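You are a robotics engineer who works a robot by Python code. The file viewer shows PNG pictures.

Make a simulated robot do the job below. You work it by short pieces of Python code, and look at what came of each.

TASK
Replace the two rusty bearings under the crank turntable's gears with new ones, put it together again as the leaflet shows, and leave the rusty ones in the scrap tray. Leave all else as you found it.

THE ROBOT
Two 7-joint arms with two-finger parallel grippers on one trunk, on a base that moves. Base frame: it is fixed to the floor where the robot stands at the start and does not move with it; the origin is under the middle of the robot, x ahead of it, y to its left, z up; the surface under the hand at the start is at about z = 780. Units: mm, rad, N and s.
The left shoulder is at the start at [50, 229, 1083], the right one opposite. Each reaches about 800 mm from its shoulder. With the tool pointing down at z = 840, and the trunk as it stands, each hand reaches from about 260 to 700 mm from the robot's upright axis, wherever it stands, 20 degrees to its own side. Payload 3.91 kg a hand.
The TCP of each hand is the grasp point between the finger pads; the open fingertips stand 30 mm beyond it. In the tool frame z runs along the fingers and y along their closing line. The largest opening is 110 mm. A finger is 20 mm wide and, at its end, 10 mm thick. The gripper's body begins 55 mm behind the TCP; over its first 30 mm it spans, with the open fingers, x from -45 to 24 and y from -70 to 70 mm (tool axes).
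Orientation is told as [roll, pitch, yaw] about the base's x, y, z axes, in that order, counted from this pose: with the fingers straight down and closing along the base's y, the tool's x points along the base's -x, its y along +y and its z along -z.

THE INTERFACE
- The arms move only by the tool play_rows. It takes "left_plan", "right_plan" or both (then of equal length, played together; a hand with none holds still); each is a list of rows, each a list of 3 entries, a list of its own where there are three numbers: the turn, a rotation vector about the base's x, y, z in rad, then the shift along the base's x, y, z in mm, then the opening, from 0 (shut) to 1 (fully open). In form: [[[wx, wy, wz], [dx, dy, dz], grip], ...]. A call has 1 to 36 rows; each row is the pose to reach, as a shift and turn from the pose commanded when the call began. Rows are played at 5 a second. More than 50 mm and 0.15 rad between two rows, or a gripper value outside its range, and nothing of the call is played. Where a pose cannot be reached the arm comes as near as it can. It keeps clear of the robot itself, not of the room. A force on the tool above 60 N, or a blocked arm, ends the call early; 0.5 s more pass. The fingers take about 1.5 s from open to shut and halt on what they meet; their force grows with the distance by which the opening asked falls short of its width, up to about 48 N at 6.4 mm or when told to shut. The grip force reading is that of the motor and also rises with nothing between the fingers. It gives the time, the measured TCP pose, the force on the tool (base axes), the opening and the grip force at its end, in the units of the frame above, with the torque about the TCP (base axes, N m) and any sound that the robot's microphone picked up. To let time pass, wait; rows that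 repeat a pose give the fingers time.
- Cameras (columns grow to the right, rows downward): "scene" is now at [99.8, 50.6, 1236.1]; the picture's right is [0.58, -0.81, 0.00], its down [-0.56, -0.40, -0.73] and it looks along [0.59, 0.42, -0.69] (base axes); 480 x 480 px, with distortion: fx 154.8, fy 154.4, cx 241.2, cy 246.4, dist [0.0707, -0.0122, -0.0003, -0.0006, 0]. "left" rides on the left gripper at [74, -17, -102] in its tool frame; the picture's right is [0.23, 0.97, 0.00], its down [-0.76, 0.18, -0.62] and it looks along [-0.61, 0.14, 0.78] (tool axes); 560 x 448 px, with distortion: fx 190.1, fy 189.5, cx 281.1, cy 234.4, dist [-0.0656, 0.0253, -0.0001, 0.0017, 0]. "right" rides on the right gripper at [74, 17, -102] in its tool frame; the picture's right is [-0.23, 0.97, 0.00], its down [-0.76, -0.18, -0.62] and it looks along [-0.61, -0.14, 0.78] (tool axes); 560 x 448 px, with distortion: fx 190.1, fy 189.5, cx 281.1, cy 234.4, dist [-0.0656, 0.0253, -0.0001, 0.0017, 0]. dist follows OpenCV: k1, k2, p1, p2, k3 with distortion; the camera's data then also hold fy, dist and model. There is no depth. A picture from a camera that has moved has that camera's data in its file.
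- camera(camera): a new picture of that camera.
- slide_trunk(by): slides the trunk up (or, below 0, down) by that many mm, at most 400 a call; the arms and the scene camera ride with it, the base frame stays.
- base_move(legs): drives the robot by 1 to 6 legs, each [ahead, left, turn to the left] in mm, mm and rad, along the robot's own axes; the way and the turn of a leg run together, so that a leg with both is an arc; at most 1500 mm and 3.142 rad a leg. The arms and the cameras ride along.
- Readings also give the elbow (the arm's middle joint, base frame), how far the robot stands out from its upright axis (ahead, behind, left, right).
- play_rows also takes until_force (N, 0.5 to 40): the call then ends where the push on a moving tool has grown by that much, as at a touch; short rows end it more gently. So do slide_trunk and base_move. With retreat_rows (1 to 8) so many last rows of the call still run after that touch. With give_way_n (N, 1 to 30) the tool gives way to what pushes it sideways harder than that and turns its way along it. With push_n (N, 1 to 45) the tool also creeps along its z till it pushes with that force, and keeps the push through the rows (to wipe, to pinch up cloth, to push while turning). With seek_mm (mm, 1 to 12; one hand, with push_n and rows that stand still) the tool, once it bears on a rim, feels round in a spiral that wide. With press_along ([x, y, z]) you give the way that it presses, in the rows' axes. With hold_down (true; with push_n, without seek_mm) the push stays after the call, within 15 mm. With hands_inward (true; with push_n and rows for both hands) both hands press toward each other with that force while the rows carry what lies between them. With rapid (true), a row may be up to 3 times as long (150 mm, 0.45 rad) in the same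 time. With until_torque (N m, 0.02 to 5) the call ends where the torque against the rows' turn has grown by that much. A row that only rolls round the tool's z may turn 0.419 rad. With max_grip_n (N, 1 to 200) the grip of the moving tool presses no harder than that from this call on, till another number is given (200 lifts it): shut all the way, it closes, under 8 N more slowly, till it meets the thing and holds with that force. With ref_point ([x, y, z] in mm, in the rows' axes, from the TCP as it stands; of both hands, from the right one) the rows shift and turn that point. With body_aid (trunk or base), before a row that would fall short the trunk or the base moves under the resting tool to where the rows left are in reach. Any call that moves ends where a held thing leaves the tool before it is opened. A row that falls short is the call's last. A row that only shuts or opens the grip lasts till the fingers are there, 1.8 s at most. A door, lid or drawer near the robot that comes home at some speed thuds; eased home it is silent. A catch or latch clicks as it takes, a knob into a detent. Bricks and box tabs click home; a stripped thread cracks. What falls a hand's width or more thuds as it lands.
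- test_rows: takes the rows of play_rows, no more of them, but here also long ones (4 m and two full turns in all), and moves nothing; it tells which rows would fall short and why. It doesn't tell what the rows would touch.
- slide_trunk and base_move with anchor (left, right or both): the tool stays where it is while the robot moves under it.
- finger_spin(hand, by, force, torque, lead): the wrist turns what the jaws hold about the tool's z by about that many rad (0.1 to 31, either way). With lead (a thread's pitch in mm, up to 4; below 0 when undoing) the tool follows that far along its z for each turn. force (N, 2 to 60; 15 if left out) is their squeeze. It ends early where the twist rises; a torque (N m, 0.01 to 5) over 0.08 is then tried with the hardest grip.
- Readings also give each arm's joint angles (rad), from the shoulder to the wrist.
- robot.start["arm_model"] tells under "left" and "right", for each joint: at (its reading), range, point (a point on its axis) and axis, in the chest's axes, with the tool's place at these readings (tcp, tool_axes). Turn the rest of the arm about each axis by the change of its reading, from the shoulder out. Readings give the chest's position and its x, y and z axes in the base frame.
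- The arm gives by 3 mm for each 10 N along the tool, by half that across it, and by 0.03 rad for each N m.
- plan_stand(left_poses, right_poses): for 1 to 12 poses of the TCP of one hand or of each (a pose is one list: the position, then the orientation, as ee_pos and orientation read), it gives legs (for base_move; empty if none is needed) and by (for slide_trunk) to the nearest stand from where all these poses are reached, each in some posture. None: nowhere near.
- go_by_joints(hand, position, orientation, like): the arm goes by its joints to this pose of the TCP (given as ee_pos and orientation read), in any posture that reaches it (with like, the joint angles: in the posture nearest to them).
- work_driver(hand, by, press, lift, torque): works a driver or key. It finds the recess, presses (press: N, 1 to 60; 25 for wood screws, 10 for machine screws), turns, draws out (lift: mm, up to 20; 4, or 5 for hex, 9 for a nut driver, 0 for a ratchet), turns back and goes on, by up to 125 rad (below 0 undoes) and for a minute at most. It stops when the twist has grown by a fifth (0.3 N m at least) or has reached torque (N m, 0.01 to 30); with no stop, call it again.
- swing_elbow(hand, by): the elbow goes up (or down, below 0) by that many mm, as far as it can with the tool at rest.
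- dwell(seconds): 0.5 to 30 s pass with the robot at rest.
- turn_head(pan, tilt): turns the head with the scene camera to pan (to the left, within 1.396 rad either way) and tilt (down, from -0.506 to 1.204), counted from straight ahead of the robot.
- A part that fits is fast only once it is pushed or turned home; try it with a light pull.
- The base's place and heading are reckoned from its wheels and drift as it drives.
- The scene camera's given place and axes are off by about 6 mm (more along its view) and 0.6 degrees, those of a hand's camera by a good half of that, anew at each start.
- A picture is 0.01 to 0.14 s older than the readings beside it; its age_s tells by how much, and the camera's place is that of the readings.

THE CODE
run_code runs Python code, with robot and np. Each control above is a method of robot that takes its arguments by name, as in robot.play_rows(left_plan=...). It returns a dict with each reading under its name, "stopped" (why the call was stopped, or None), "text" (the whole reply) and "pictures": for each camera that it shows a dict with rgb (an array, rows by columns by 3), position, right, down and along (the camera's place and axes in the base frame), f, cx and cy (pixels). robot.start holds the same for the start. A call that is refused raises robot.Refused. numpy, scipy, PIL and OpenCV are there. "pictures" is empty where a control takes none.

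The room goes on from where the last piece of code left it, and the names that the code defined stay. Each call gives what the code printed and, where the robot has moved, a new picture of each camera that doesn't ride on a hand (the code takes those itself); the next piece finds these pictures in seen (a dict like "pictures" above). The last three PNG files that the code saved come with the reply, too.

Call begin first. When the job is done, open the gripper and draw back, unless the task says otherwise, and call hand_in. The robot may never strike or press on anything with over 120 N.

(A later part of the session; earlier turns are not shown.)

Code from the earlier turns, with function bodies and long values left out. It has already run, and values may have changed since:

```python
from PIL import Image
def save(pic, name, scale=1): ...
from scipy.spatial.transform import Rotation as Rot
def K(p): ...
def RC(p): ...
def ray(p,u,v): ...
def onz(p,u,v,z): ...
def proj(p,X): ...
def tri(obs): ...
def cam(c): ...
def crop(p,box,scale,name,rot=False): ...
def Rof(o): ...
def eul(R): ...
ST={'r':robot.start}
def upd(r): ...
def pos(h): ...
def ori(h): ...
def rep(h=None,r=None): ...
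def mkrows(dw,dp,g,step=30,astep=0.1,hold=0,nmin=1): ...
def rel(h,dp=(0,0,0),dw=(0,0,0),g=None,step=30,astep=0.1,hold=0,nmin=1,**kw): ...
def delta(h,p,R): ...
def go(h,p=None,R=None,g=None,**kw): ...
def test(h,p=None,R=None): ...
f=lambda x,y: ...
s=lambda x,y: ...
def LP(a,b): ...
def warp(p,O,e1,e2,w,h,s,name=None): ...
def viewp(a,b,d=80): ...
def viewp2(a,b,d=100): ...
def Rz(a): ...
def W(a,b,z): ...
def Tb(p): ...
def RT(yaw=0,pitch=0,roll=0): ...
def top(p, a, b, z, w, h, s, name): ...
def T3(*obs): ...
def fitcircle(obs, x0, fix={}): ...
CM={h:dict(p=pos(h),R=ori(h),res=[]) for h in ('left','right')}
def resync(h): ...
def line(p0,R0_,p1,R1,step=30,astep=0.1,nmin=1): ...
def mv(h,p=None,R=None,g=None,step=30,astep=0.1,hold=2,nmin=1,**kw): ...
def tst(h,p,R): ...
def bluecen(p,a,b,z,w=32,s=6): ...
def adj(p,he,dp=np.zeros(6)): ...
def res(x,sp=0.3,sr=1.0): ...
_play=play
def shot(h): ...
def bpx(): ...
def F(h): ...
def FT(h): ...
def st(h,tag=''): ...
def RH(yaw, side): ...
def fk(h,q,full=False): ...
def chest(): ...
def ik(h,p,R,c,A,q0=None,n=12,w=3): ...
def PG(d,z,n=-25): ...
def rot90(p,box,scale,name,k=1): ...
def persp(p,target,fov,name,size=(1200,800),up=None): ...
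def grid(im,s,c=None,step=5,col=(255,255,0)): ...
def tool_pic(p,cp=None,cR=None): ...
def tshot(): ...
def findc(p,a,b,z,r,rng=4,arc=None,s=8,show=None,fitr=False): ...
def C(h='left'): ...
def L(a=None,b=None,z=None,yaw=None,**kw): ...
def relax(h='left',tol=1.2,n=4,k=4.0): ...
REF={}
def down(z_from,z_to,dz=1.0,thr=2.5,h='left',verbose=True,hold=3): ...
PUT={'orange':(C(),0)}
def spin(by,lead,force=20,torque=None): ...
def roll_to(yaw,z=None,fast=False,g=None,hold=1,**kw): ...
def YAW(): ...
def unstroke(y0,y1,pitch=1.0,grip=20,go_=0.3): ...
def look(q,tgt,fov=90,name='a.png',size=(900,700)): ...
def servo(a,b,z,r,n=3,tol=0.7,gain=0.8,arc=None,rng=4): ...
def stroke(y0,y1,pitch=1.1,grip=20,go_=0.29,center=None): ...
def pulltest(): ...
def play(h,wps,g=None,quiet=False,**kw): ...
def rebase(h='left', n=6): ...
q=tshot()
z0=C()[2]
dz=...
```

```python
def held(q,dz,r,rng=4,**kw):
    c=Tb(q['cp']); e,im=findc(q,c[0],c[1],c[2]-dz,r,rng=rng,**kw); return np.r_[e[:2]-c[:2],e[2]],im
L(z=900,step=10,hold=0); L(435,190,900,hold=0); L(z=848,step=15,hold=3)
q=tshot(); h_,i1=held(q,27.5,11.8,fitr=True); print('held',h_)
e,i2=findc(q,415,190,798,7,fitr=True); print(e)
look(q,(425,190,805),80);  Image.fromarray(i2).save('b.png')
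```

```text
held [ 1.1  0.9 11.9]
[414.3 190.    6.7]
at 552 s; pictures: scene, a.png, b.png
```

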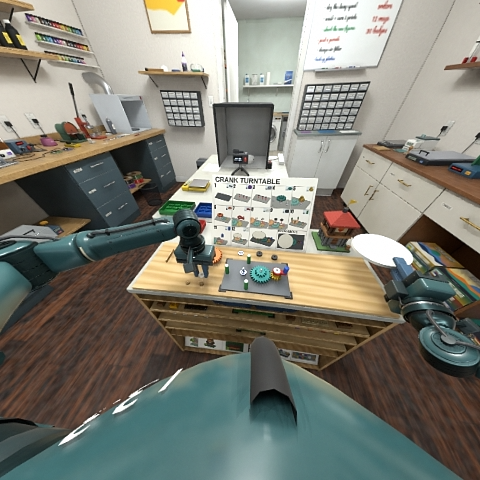

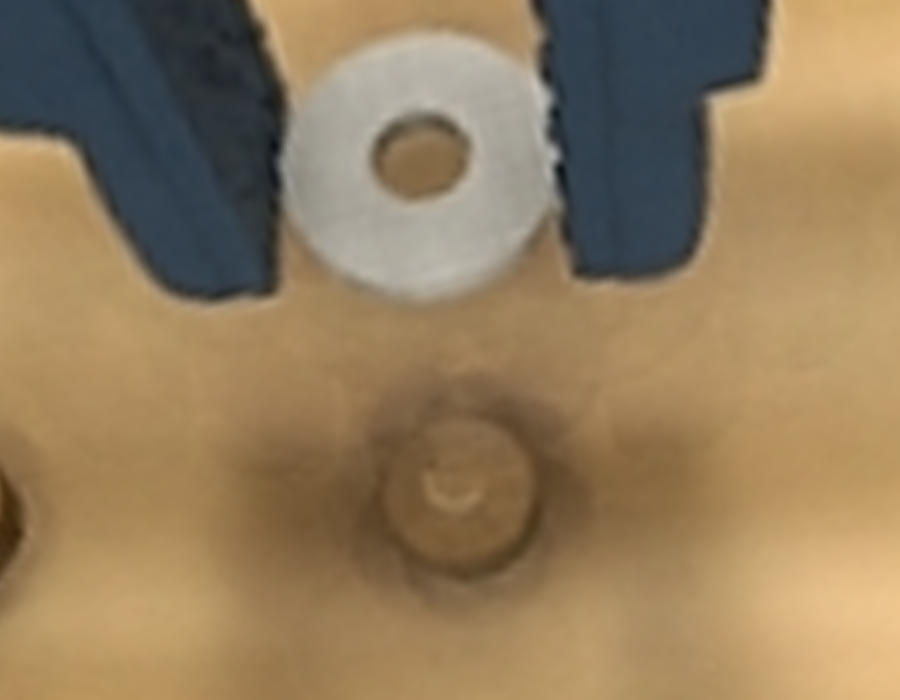

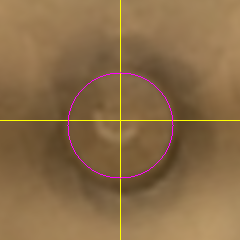

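```python
L(414.3-1.1,190-0.9,835,step=8,hold=3); q=tshot(); i0=look(q,(414,190,803),45,None,(600,500))
down(832,824,1.0,thr=1.5); q=tshot(); i1=look(q,(414,190,800),45,None,(600,500)); Image.fromarray(np.hstack([i0,i1])).save('a.png')
```

```text
left cmd [413.2 189.1 832. ] meas [413.1 187.3 833. ] F [0.3 0.  0.5] T [-0.01, 0.03, 0.01] open 23.0 gf 11.5
 left cmd [413.2 189.1 831. ] meas [412.5 188.9 832.6] F [-0.7  0.1  0.1] T [-0.01, -0.01, 0.03] open 23.0 gf 12.0
 left cmd [413.2 189.1 830. ] meas [412.6 187.4 831.5] F [ 0.3  0.4 -0.3] T [0.0, 0.01, 0.01] open 23.0 gf 11.2
 left cmd [413.2 189.1 829. ] meas [412.7 188.7 831. ] F [-0.9  0.2 -0.3] T [0.05, -0.01, 0.0] open 23.0 gf 11.3
 left cmd [413.2 189.1 828. ] meas [413.  189.  830.6] F [0.4 1.4 2.6] T [0.03, -0.02, -0.01] open 23.0 gf 10.9
at 558 s; pictures: scene, a.png
```

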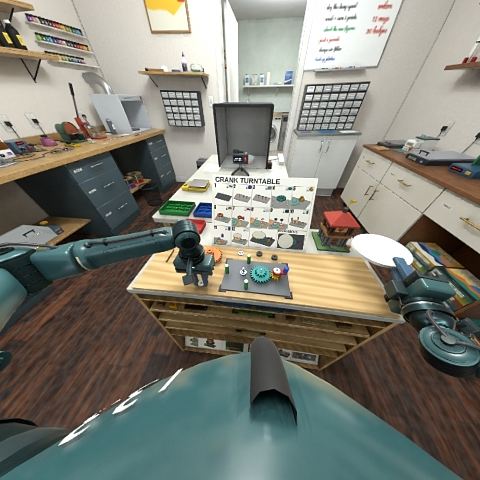

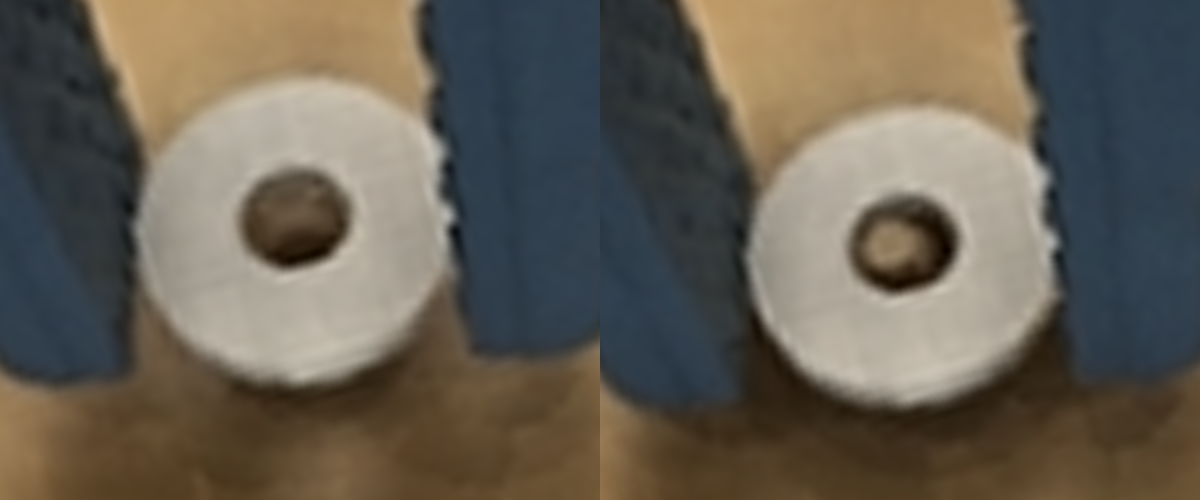

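```python
L(z=828.8); mv('left',g=0.3,hold=4); PUT['wT']=(C(),0); L(z=850,step=8); q=tshot(); i0=look(q,(414,190,800),60,None,(600,500))
L(z=905,step=20,hold=0); L(471,-70.5,905,g=0.275,hold=0); roll_to(-90,fast=True); L(z=888,step=10); q=servo(471,-70.5,840.5,11.8,n=2); L(z=875,step=6); q=servo(471,-70.5,840.5,11.8,n=2)
down(870,862,1.0,thr=1.8)
q=tshot(); i1=look(q,(471,-70.5,838),60,None,(600,500)); Image.fromarray(np.hstack([i0,i1])).save('a.png')
```

```text
servo cmd [471.  -70.5 888. ] err [-0.6  2.1]
servo cmd [470.5 -68.8 888. ] err [ 0.3 -0.9]
servo cmd [470.8 -69.5 875. ] err [-0.7  0.2]
servo cmd [470.2 -69.4 875. ] err [0.3 0.3]
 left cmd [470.2 -69.4 870. ] meas [471.3 -69.7 869.7] F [-0.  -0.2  0. ] T [0.0, 0.01, 0.03] open 30.6 gf 0.0
 left cmd [470.2 -69.4 869. ] meas [470.3 -69.9 869.5] F [ 0.7 -0.6  0. ] T [-0.02, 0.02, -0.01] open 30.6 gf 0.1
 left cmd [470.2 -69.4 868. ] meas [470.4 -69.8 869.6] F [0.3 0.5 1. ] T [-0.04, 0.01, 0.0] open 30.6 gf 0.0
 left cmd [470.2 -69.4 867. ] meas [470.6 -68.6 868. ] F [-0.  -0.2  0.1] T [0.01, 0.02, 0.0] open 30.6 gf 0.0
 left cmd [470.2 -69.4 866. ] meas [470.9 -70.  866.9] F [ 1.  -0.6  0.4] T [0.03, 0.03, 0.01] open 30.6 gf 0.1
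 left cmd [470.2 -69.4 865. ] meas [471.  -68.7 865.3] F [-0.3  0.7  2.5] T [-0.0, 0.04, 0.0] open 30.6 gf 0.2
at 576 s; pictures: scene, a.png
```

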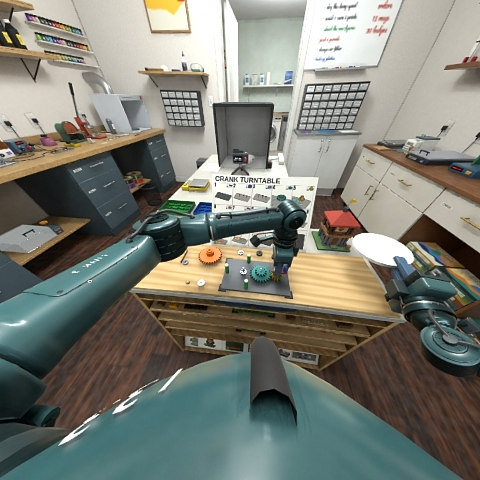

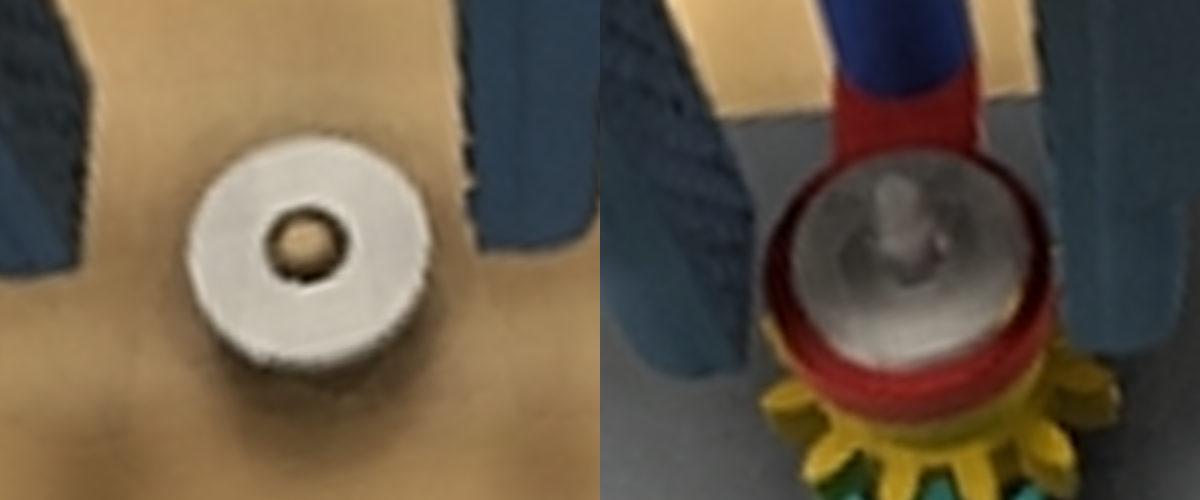

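```python
L(z=872,hold=2); mv('left',g=0.245,hold=4); q=servo(471,-70.5,840,11.8,n=2,tol=0.6)
down(869,862,1.0,thr=1.8)
q=tshot(); look(q,(471,-70.5,838),60);
```

```text
servo cmd [470.2 -69.4 872. ] err [-0.5 -0.8]
servo cmd [469.8 -70.  872. ] err [-0.7  0.7]
 left cmd [469.3 -69.5 869. ] meas [469.9 -71.  869.4] F [-0.1  0.3  0.1] T [-0.03, 0.02, -0.02] open 27.6 gf 0.1
 left cmd [469.3 -69.5 868. ] meas [470.8 -70.7 868.9] F [ 1.   0.5 -0.7] T [0.02, 0.01, 0.01] open 27.6 gf 0.2
 left cmd [469.3 -69.5 867. ] meas [470.  -70.9 867.8] F [-1.6  0.  -0.1] T [-0.01, -0.02, 0.02] open 27.6 gf 0.2
 left cmd [469.3 -69.5 866. ] meas [469.3 -69.7 867.1] F [ 1.  -0.2  0.2] T [0.0, 0.01, 0.0] open 27.6 gf 0.0
 left cmd [469.3 -69.5 865. ] meas [469.3 -69.9 865.4] F [ 1.5 -0.2  2.3] T [-0.02, -0.07, -0.03] open 27.6 gf 0.5
at 584 s; pictures: scene, a.png
```

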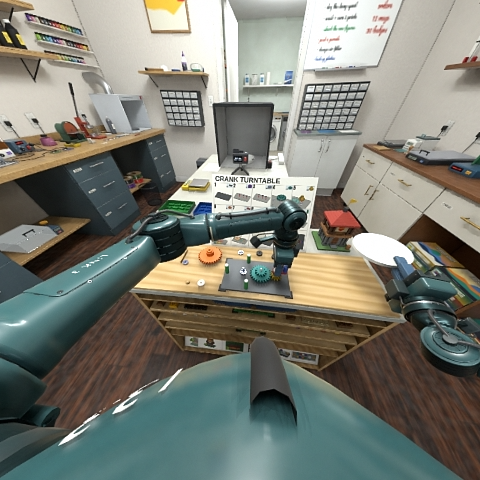

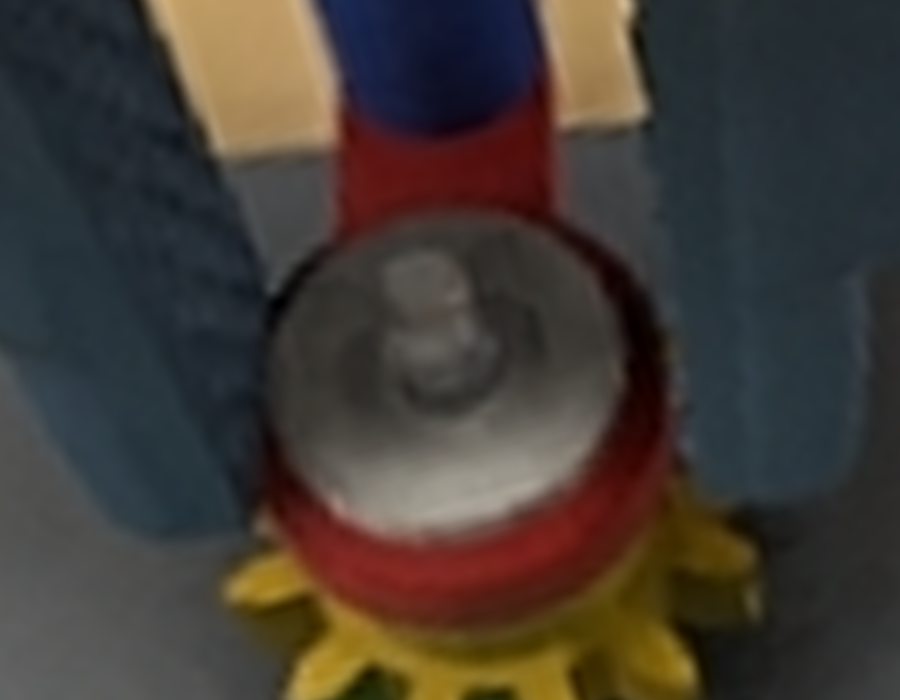

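```python
L(470.3,-69.6,866.2,hold=3); st('left'); mv('left',g=0.0,hold=7,max_grip_n=14); st('left','grip'); relax()
REF['wY']={'pose':C(),0:tshot()}; z0=C()[2]
if ST['r']['left_opening']<25:
  for dz in (3,6,10,16,25):
    L(z=z0+dz,step=3,hold=3); st('left',dz); REF['wY'][dz]=tshot()
    if F('left')[2]<-2.5: break
look(tshot(),(470,-70.5,855),70);
```

```text
left cmd [470.3 -69.6 866.2] meas [469.5 -71.3 866.4] F [-0.2  0.   0.9] T [-0.04, 0.04, -0.02] open 27.6 gf 0.1
grip left cmd [470.3 -69.6 866.2] meas [470.1 -71.2 866.5] F [-0.3  0.5 -0.3] T [-0.02, -0.01, 0.05] open 21.6 gf 11.5
3 left cmd [470.3 -69.6 869.2] meas [470.4 -70.4 869.5] F [-0.6  0.5 -0.2] T [0.01, -0.0, 0.01] open 21.6 gf 11.4
6 left cmd [470.3 -69.6 872.2] meas [470.2 -68.9 874.3] F [ 1.2 -1.3 -0.2] T [-0.02, 0.02, -0.04] open 21.6 gf 12.1
10 left cmd [470.3 -69.6 876.2] meas [470.3 -69.2 877.6] F [-0.5  0.1 -0.4] T [-0.01, -0.01, 0.01] open 21.6 gf 11.6
16 left cmd [470.3 -69.6 882.2] meas [470.9 -69.2 881.8] F [-0.4  0.9  0.3] T [-0.0, -0.02, 0.01] open 21.6 gf 11.2
25 left cmd [470.3 -69.6 891.2] meas [469.9 -68.9 892.1] F [0.5 0.3 0.1] T [0.03, -0.02, -0.02] open 21.6 gf 11.6
at 592 s; pictures: scene, a.png
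```

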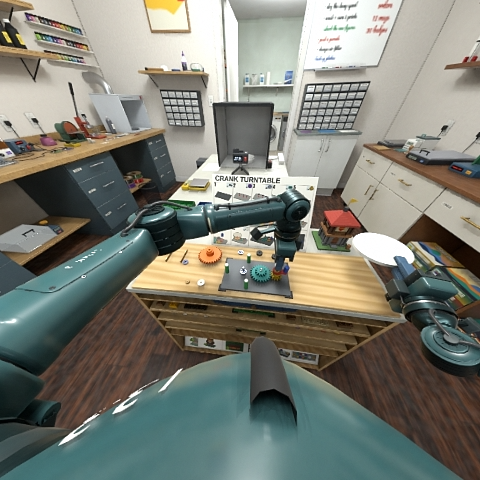

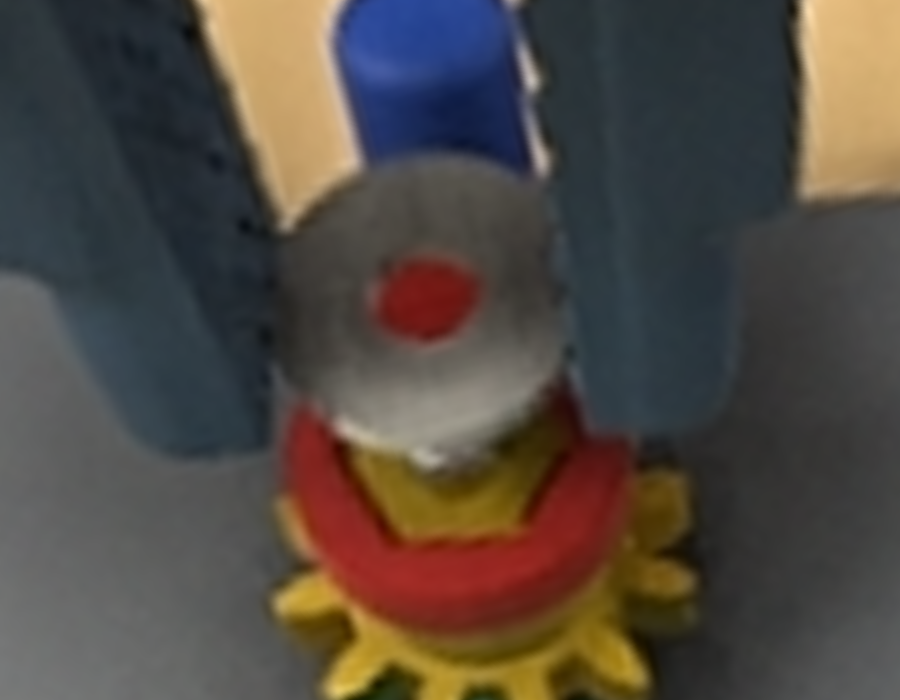

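```python
L(z=905,step=8,hold=0); L(470,150,905,step=20,hold=0); roll_to(0); L(435,240,905,step=20,hold=0); L(z=848,step=12,hold=3); st('left')
q=tshot(); h_,i1=held(q,28.3,11.8,fitr=True); print('held',h_)
e,i2=findc(q,415,240,799.5,6.8,fitr=True); print(e)
look(q,(425,240,805),80);  Image.fromarray(i2).save('b.png')
```

```text
left cmd [435. 240. 848.] meas [433.2 240.6 847.4] F [ 0.3 -0.3  0.4] T [0.01, 0.03, -0.02] open 21.6 gf 11.5
held [ 1.7  0.7 11.8]
[416.3 239.2   6.8]
at 601 s; pictures: scene, a.png, b.png
```

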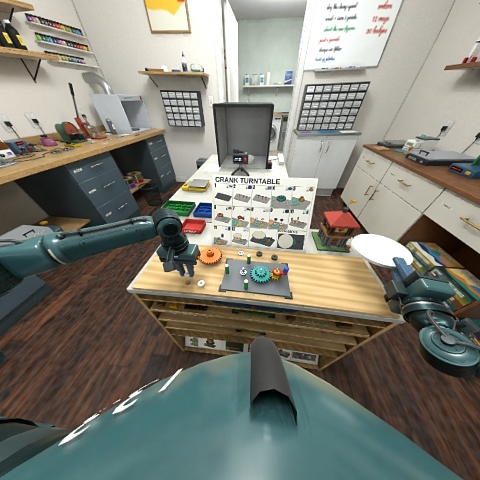

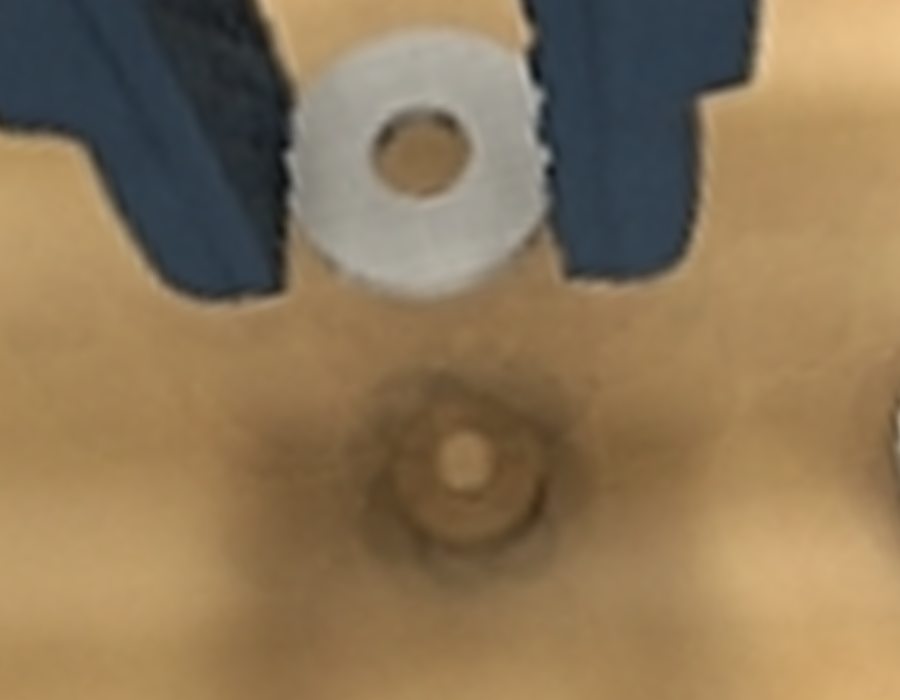

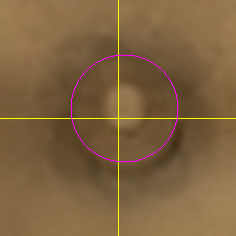

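```python
L(415.6-1.7,239.6-0.7,836,step=8,hold=3); q=tshot(); i0=look(q,(415,240,803),45,None,(600,500))
down(833,826,1.0,thr=1.5); q=tshot(); i1=look(q,(415,240,800),45,None,(600,500)); Image.fromarray(np.hstack([i0,i1])).save('a.png')
```

```text
left cmd [413.9 238.9 833. ] meas [412.8 238.2 833.3] F [ 0.7  1.  -0.4] T [-0.03, 0.01, 0.0] open 21.6 gf 11.5
 left cmd [413.9 238.9 832. ] meas [413.1 239.9 832.8] F [0.1 0.4 0. ] T [0.02, -0.01, -0.01] open 21.6 gf 11.8
 left cmd [413.9 238.9 831. ] meas [414.3 239.8 831.4] F [-0.2  0.4 -0.9] T [0.03, -0.02, -0.02] open 21.6 gf 11.6
 left cmd [413.9 238.9 830. ] meas [413.3 239.3 830.3] F [-0.5 -0.1  0.9] T [0.01, 0.04, 0.0] open 21.6 gf 11.4
 left cmd [413.9 238.9 829. ] meas [414.5 238.9 830.7] F [-0.1  0.  -0.6] T [-0.0, -0.02, 0.01] open 21.6 gf 11.6
 left cmd [413.9 238.9 828. ] meas [413.3 238.6 829.1] F [ 0.8 -0.9  0. ] T [0.02, 0.04, 0.03] open 21.6 gf 11.2
 left cmd [413.9 238.9 827. ] meas [413.5 238.7 828.8] F [0.8 0.7 2.2] T [0.03, -0.03, -0.02] open 21.6 gf 11.2
at 609 s; pictures: scene, a.png
```

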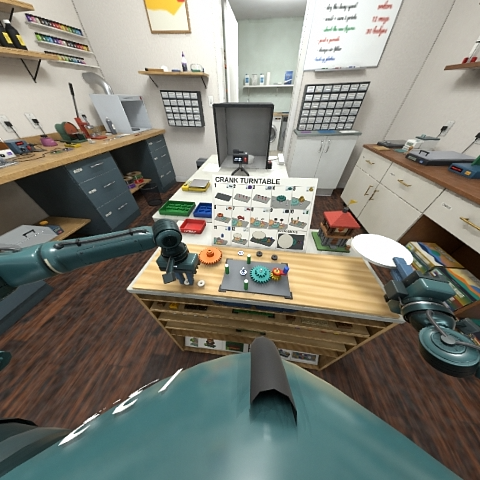

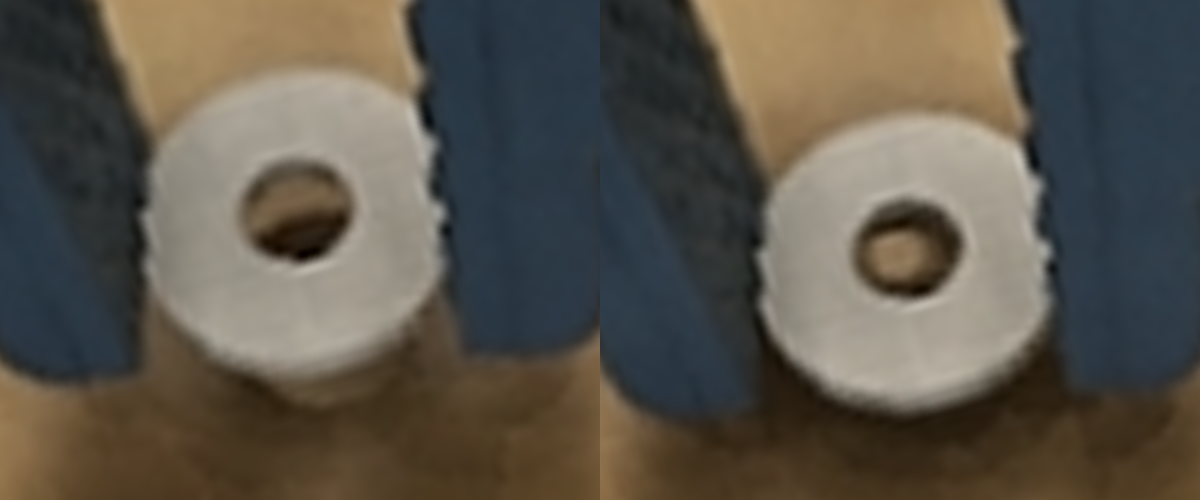

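```python
L(z=827.8); mv('left',g=0.3,hold=4); PUT['wY']=(C(),0); L(z=850,step=8); q=tshot(); i0=look(q,(415,240,800),60,None,(600,500))
L(z=905,step=20,hold=0); L(520,-50,905,g=0.8); PH0=shot('left'); top(PH0,471,-45,830,150,90,8,'b.png')
L(470.5,-70,905,g=0.36,hold=0); roll_to(-90,fast=True); L(z=880,step=10); q=servo(471,-70.5,835.5,15,n=2); L(z=870,step=6); q=servo(471,-70.5,835.5,15,n=2)
print(findc(q,*C()[:2],835.5,15,fitr=True)[0])
L(z=858.8,step=4,hold=3); st('left')
q=tshot(); i1=look(q,(471,-70.5,835),60,None,(600,500)); Image.fromarray(np.hstack([i0,i1])).save('a.png')
```

```text
servo cmd [470.5 -70.  880. ] err [ 0.4 -1.7]
servo cmd [470.8 -71.3 880. ] err [ 0.  -0.1]
servo cmd [470.8 -71.3 870. ] err [-0.2  1.1]
servo cmd [470.6 -70.4 870. ] err [0.1 0.2]
[470.5 -69.9  15.3]
 left cmd [470.6 -70.4 858.8] meas [471.7 -70.8 858.8] F [0.3 0.3 0.2] T [0.03, 0.0, 0.02] open 39.6 gf 0.1
at 624 s; pictures: scene, b.png, a.png
```

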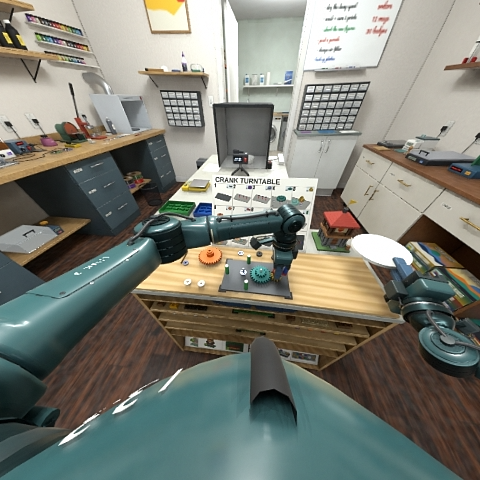

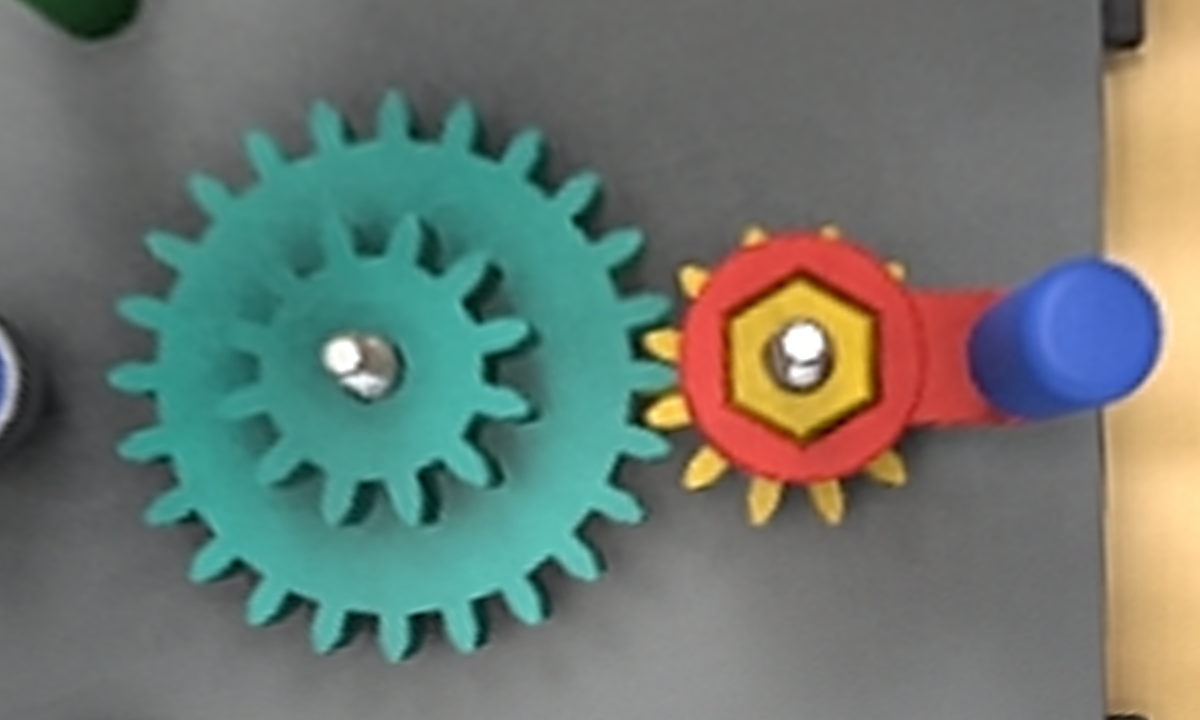

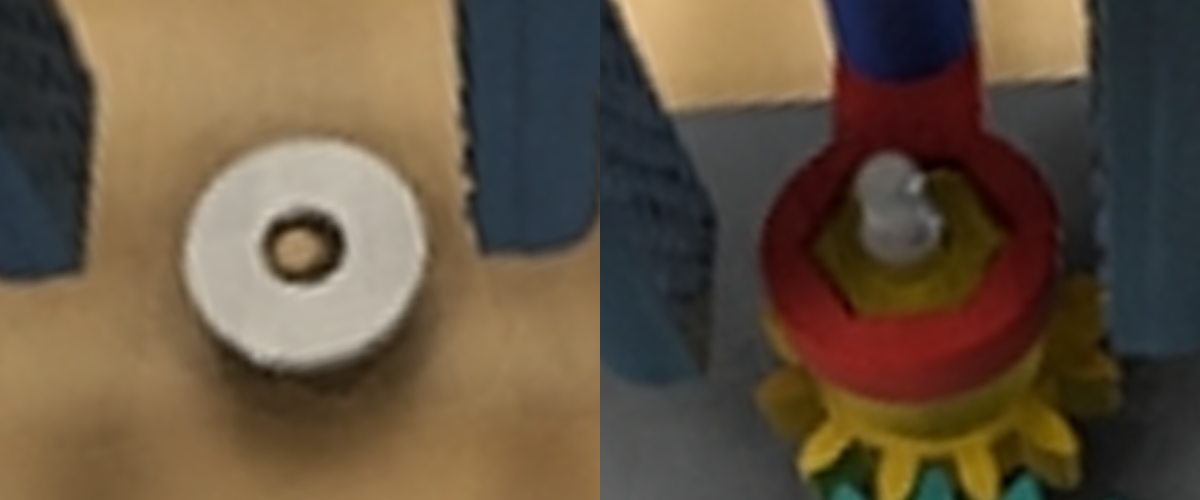

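```python
def lift(name,dzs,grip=30,thr=-3.0):
    mv('left',g=0.0,hold=7,max_grip_n=grip); st('left','grip'); relax()
    REF[name]={'pose':C(),'yaw':YAW(),'meas':Tb(pos('left')),0:tshot()}; z0=C()[2]
    for dz in dzs:
        L(z=z0+dz,step=3,hold=3); st('left',dz); REF[name][dz]=tshot()
        if F('left')[2]<thr:
            relax(); 
            if F('left')[2]<thr: print('stuck'); return False
    return True
lift('crank',(2,5,9,14,22,32))
look(tshot(),(470,-75,855),90);
```

```text
grip left cmd [470.6 -70.4 858.8] meas [471.3 -71.  859.1] F [-0.3  0.1 -0.6] T [0.02, 0.02, 0.0] open 30.8 gf 26.5
2 left cmd [470.6 -70.4 860.8] meas [471.4 -71.1 861.8] F [ 0.3 -0.3  0. ] T [-0.0, -0.01, -0.03] open 30.8 gf 26.4
5 left cmd [470.6 -70.4 863.8] meas [471.8 -70.3 865.5] F [ 0.3 -0.7 -1.4] T [0.02, -0.0, 0.0] open 30.8 gf 26.5
9 left cmd [470.6 -70.4 867.8] meas [471.8 -70.3 868.8] F [-0.3  0.3  0. ] T [0.02, 0.01, -0.04] open 30.8 gf 26.7
14 left cmd [470.6 -70.4 872.8] meas [471.4 -69.  873.3] F [-0.6  0.7  0.3] T [0.01, 0.02, -0.03] open 30.8 gf 26.3
22 left cmd [470.6 -70.4 880.8] meas [472.3 -69.7 881. ] F [-0.3  0.5 -1. ] T [-0.04, -0.0, 0.02] open 30.8 gf 26.3
32 left cmd [470.6 -70.4 890.8] meas [470.6 -69.1 892.5] F [-0.2 -0.6  0.1] T [0.02, 0.03, -0.05] open 30.8 gf 26.8
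at 633 s; pictures: scene, a.png
```

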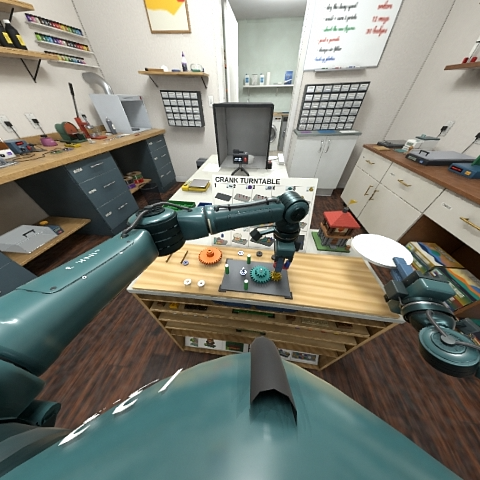

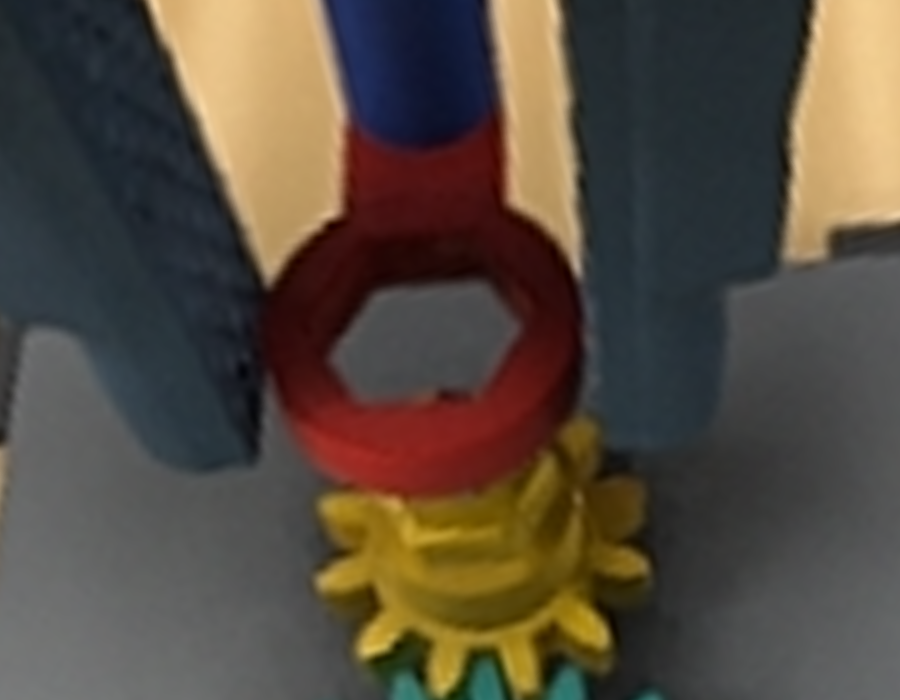

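```python
def putdown(name,a,b,zc,yaw,gopen,ztravel=920,thr=1.8):
    L(z=ztravel,step=12,hold=0)
    L((a+C()[0])/2,(b+C()[1])/2,ztravel,step=25,hold=0)
    if abs(YAW()-yaw)>0.5: roll_to(yaw)
    L(a,b,ztravel,step=25,hold=0); L(z=zc+12,step=15,hold=1)
    ok=down(zc+4,zc-6,1.5,thr=thr)
    if not ok: print('no contact'); return
    L(z=C()[2]+1.0,hold=2); PUT[name]=(C(),YAW()); REF[name]['put']=tshot()
    mv('left',g=gopen,hold=5); REF[name]['open']=tshot(); L(z=C()[2]+45,step=10,hold=1); REF[name]['above']=tshot()
putdown('crank',422,300,824,0,0.37)
look(REF['crank']['above'],(430,300,800),120);
```

```text
left cmd [422. 300. 828.] meas [423.4 299.8 827.9] F [ 0.2 -0.6 -0.2] T [0.01, 0.01, 0.0] open 30.8 gf 27.1
 left cmd [422.  300.  826.5] meas [423.7 299.6 826.9] F [0.1 0.6 0.3] T [0.0, -0.03, 0.01] open 30.8 gf 26.4
 left cmd [422. 300. 825.] meas [423.8 299.7 825.2] F [-0.  -0.2 -0.4] T [-0.01, 0.05, 0.0] open 30.8 gf 26.6
 left cmd [422.  300.  823.5] meas [423.9 299.  824.9] F [-0.5 -0.2  1.4] T [0.02, -0.02, 0.02] open 30.8 gf 26.5
 left cmd [422. 300. 822.] meas [423.9 299.  824.7] F [-0.  -0.1  1.7] T [0.01, -0.06, -0.03] open 30.8 gf 26.6
 left cmd [422.  300.  820.5] meas [423.  300.7 823.1] F [ 1.5 -0.   1.7] T [0.01, -0.14, -0.02] open 30.8 gf 27.1
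 left cmd [422. 300. 819.] meas [422.8 300.6 822.7] F [ 1.7 -2.8  6. ] T [0.05, -0.07, -0.02] open 30.8 gf 26.5
at 652 s; pictures: scene, a.png
```

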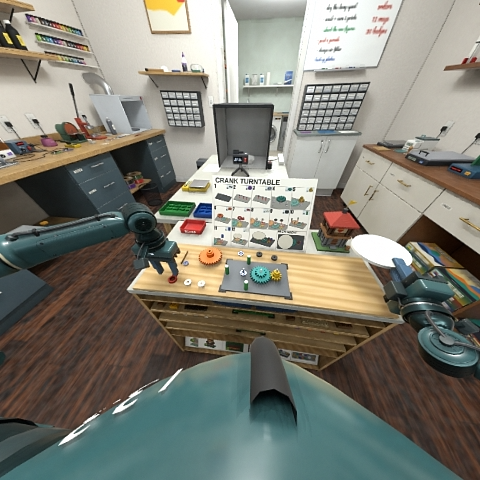

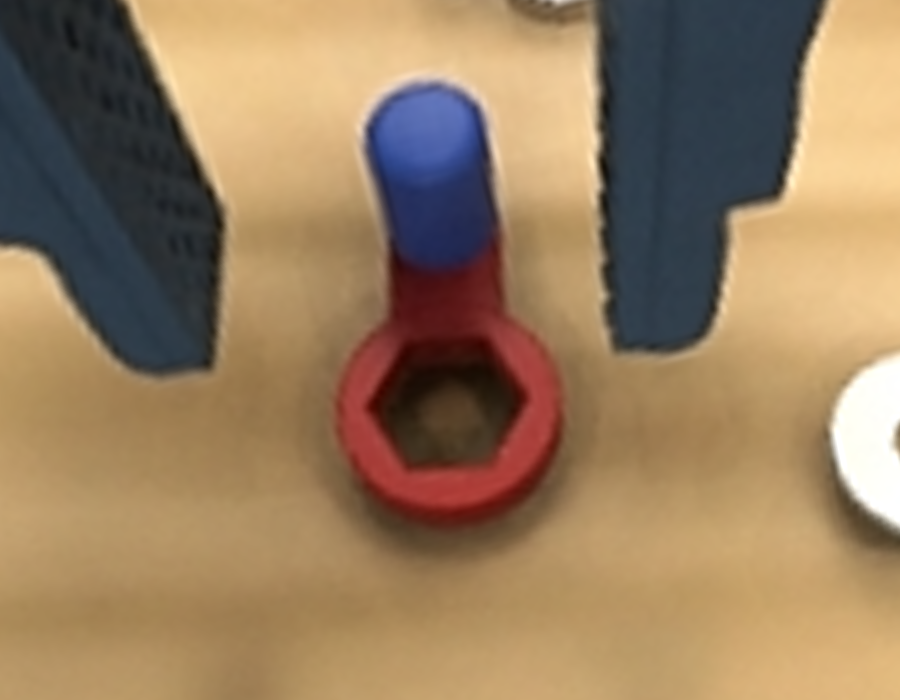

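```python
L(z=910,step=20,hold=0); L(470.5,-70,910,g=0.28,hold=1); L(z=890,step=10); q=tshot(); top(q,470.5,-70,834.5,50,50,12,'b.png')
L(z=872,step=6); q=tshot(); top(q,470.5,-70,834.5,50,50,12,'c.png')
e,im=findc(q,470.5,-70,826.5,14,fitr=True,arc=[(180,360)]); print(e)
Image.fromarray(grid(top(q,470.5,-70,834.5,50,50,12,None),12)).save('c.png')
```

```text
[473.  -70.   13.5]
at 659 s; pictures: scene, b.png, c.png
```

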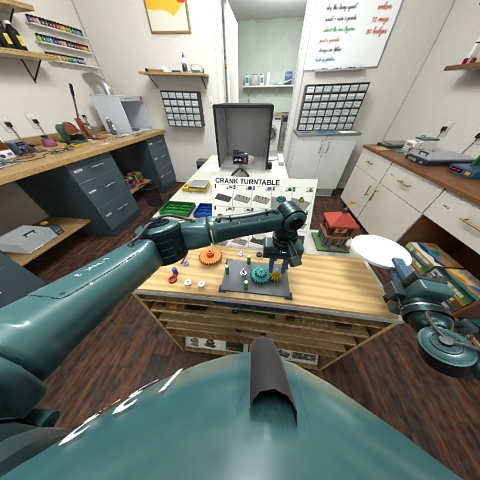

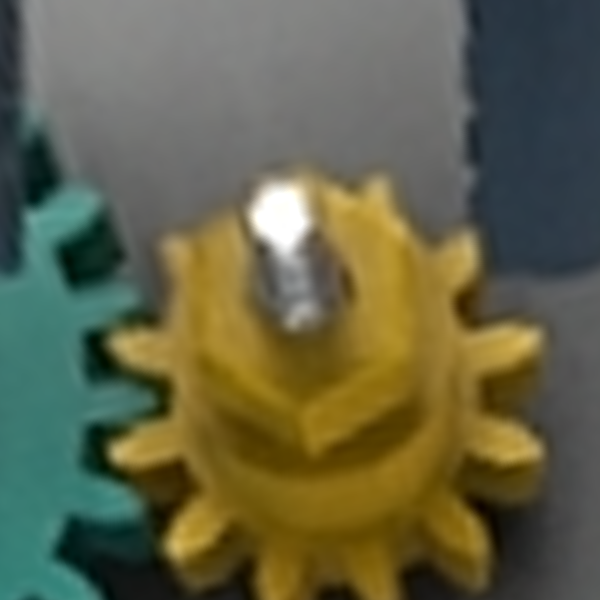

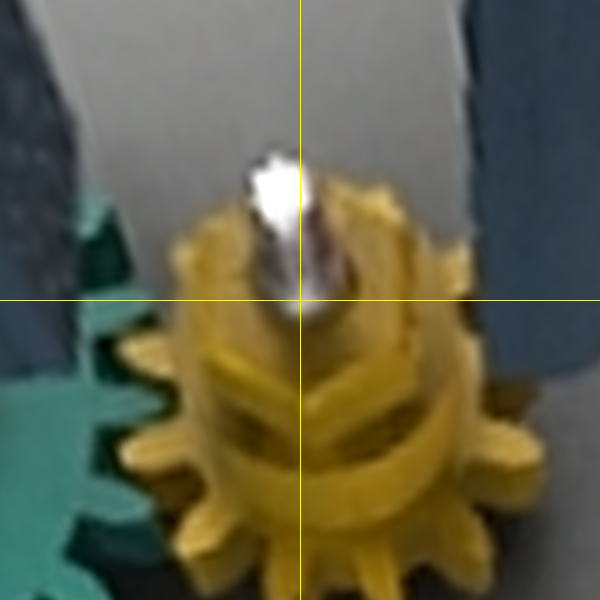

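```python
L(471.3,-70.4,858.5,step=5,hold=3); st('left')
lift('yellow',(2,5,9,14,22,32,42,52))
look(tshot(),(470,-70,850),110);
```

```text
left cmd [471.3 -70.4 858.5] meas [472.2 -69.5 859.2] F [-0.3  0.3 -0.4] T [-0.0, 0.03, 0.0] open 30.3 gf 0.1
grip left cmd [471.3 -70.4 858.5] meas [473.2 -69.6 859.5] F [-0.8 -3.5 -0.3] T [-0.07, 0.01, 0.03] open 17.0 gf 28.2
relax left cmd [471.1 -71.3 858.5] meas [473.2 -69.7 859.5] F [ 0.1  0.4 -0.2] T [-0.01, -0.01, 0.02] open 17.0 gf 28.1
2 left cmd [471.1 -71.3 860.5] meas [472.5 -69.9 860.2] F [-1.  -0.1 -0.2] T [0.02, 0.04, 0.0] open 17.0 gf 27.9
5 left cmd [471.1 -71.3 863.5] meas [472.8 -70.8 864.6] F [-0.6 -0.7 -1. ] T [-0.02, 0.01, 0.0] open 17.0 gf 28.4
9 left cmd [471.1 -71.3 867.5] meas [472.9 -71.5 868.4] F [-0.3 -0.  -0.2] T [0.0, 0.01, -0.01] open 17.0 gf 28.4
14 left cmd [471.1 -71.3 872.5] meas [471.3 -72.2 874.1] F [-0.2  1.  -0.9] T [0.04, 0.0, 0.05] open 17.0 gf 28.6
22 left cmd [471.1 -71.3 880.5] meas [473.1 -70.4 881.1] F [ 0.9 -0.4 -0.3] T [-0.0, 0.03, 0.01] open 17.0 gf 28.0
32 left cmd [471.1 -71.3 890.5] meas [470.6 -70.1 890.6] F [ 1.  -0.5 -0.3] T [-0.01, 0.02, 0.0] open 17.0 gf 27.8
42 left cmd [471.1 -71.3 900.5] meas [471.8 -70.  900.8] F [-1.  -0.4 -1.2] T [-0.03, 0.01, 0.0] open 17.0 gf 27.8
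52 left cmd [471.1 -71.3 910.5] meas [471.7 -70.5 911.6] F [ 0.7 -0.2  0.7] T [0.01, -0.01, 0.0] open 17.0 gf 27.9
at 673 s; pictures: scene, a.png
```

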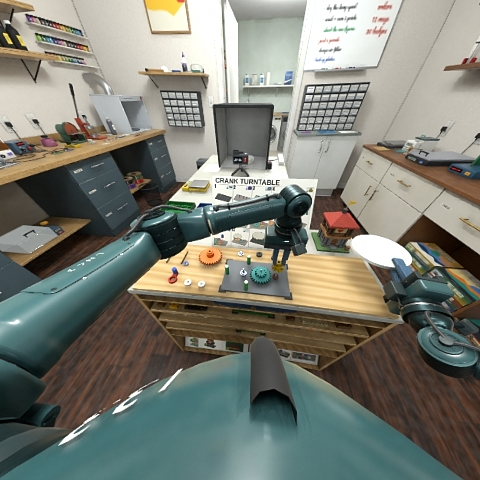

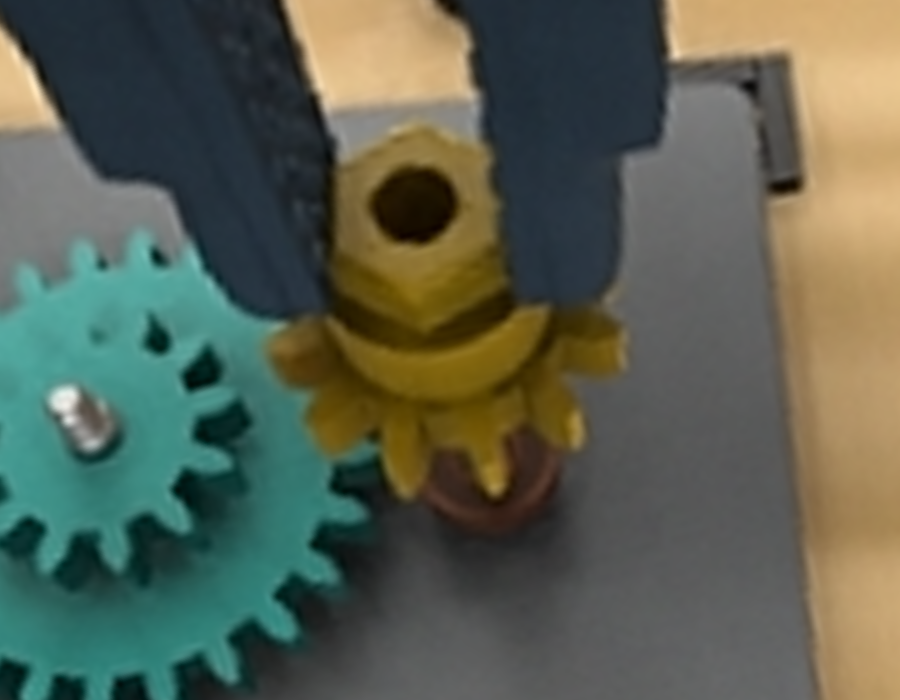

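```python
putdown('yellow',592,268,845.5,0,0.28,ztravel=925)
i0=look(REF['yellow']['above'],(592,268,810),120,None,(600,500))
L(z=910,step=20,hold=0); L(470,-16.5,910,g=0.46,hold=1); L(z=872,step=8); q=tshot()
i1=grid(top(q,470,-16.5,828,60,50,10,None),10); Image.fromarray(np.hstack([i0,i1])).save('a.png')
```

```text
left cmd [592.  268.  849.5] meas [591.3 268.  850.4] F [-1.1 -0.4 -0.4] T [0.01, -0.0, 0.0] open 17.0 gf 28.1
 left cmd [592. 268. 848.] meas [590.9 268.1 849.2] F [ 0.1 -0.1 -0.6] T [-0.01, 0.01, -0.01] open 17.0 gf 28.0
 left cmd [592.  268.  846.5] meas [590.9 269.6 847.3] F [ 1.2 -0.2 -0.3] T [0.01, 0.03, -0.02] open 17.0 gf 28.1
 left cmd [592. 268. 845.] meas [590.6 269.3 846.8] F [ 1.  -0.1  3.1] T [-0.02, 0.02, 0.0] open 17.0 gf 28.8
at 692 s; pictures: scene, a.png
```

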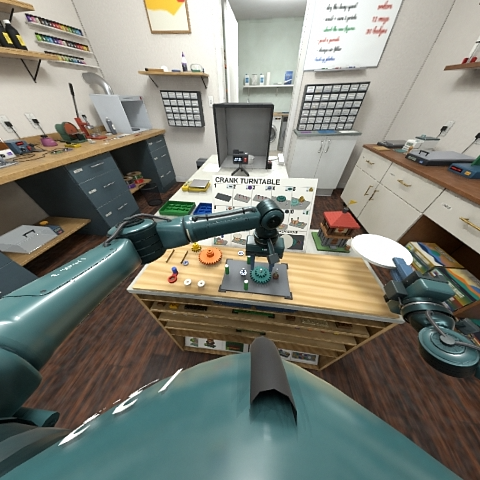

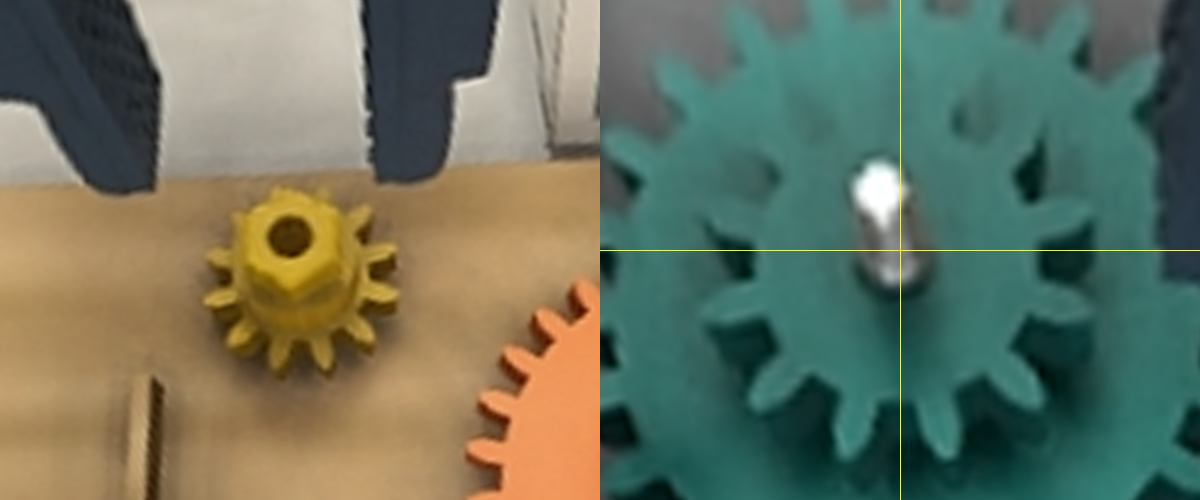

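```python
L(468.7,-16,849.5,step=5,hold=3); st('left')
lift('teal',(2,5,9,14,22,32,42,52))
look(tshot(),(470,-16,850),130);
```

```text
left cmd [468.7 -16.  849.5] meas [468.6 -14.5 851.5] F [-0.1  0.2 -0.7] T [0.01, 0.03, 0.05] open 50.2 gf 0.0
grip left cmd [468.7 -16.  849.5] meas [469.1 -16.5 851.1] F [ 0.9 -3.3  0.6] T [-0.09, -0.03, 0.0] open 39.1 gf 28.0
relax left cmd [468.9 -16.8 849.5] meas [469.7 -17.8 852.3] F [-0.8  0.5  2.4] T [0.03, 0.01, 0.02] open 39.1 gf 28.3
2 left cmd [468.9 -16.8 851.5] meas [470.3 -17.2 851.6] F [-0.1  0.1  0.3] T [0.01, 0.01, 0.0] open 39.1 gf 28.1
5 left cmd [468.9 -16.8 854.5] meas [469.1 -18.8 855.7] F [0.1 0.3 0.2] T [0.03, -0.03, -0.03] open 39.1 gf 27.9
9 left cmd [468.9 -16.8 858.5] meas [469.7 -15.5 858.4] F [ 0.5  0.5 -0.1] T [0.01, -0.0, -0.01] open 39.1 gf 28.6
14 left cmd [468.9 -16.8 863.5] meas [468.4 -16.8 865.3] F [ 0.6 -0.9 -0.3] T [-0.02, -0.03, 0.0] open 39.1 gf 27.6
22 left cmd [468.9 -16.8 871.5] meas [469.6 -14.5 872.2] F [ 0.5 -0.1 -0.5] T [0.02, -0.02, 0.0] open 39.1 gf 28.0
32 left cmd [468.9 -16.8 881.5] meas [469.2 -15.  881.2] F [-0.3  0.6 -0.7] T [-0.03, -0.04, -0.05] open 39.1 gf 28.0
42 left cmd [468.9 -16.8 891.5] meas [468.9 -15.  892.5] F [ 0.2 -0.   0.1] T [-0.03, 0.02, 0.0] open 39.1 gf 28.5
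52 left cmd [468.9 -16.8 901.5] meas [469.3 -16.4 902.7] F [-0.2 -0.2 -0.1] T [0.02, 0.01, 0.02] open 39.1 gf 28.3
at 707 s; pictures: scene, a.png
```

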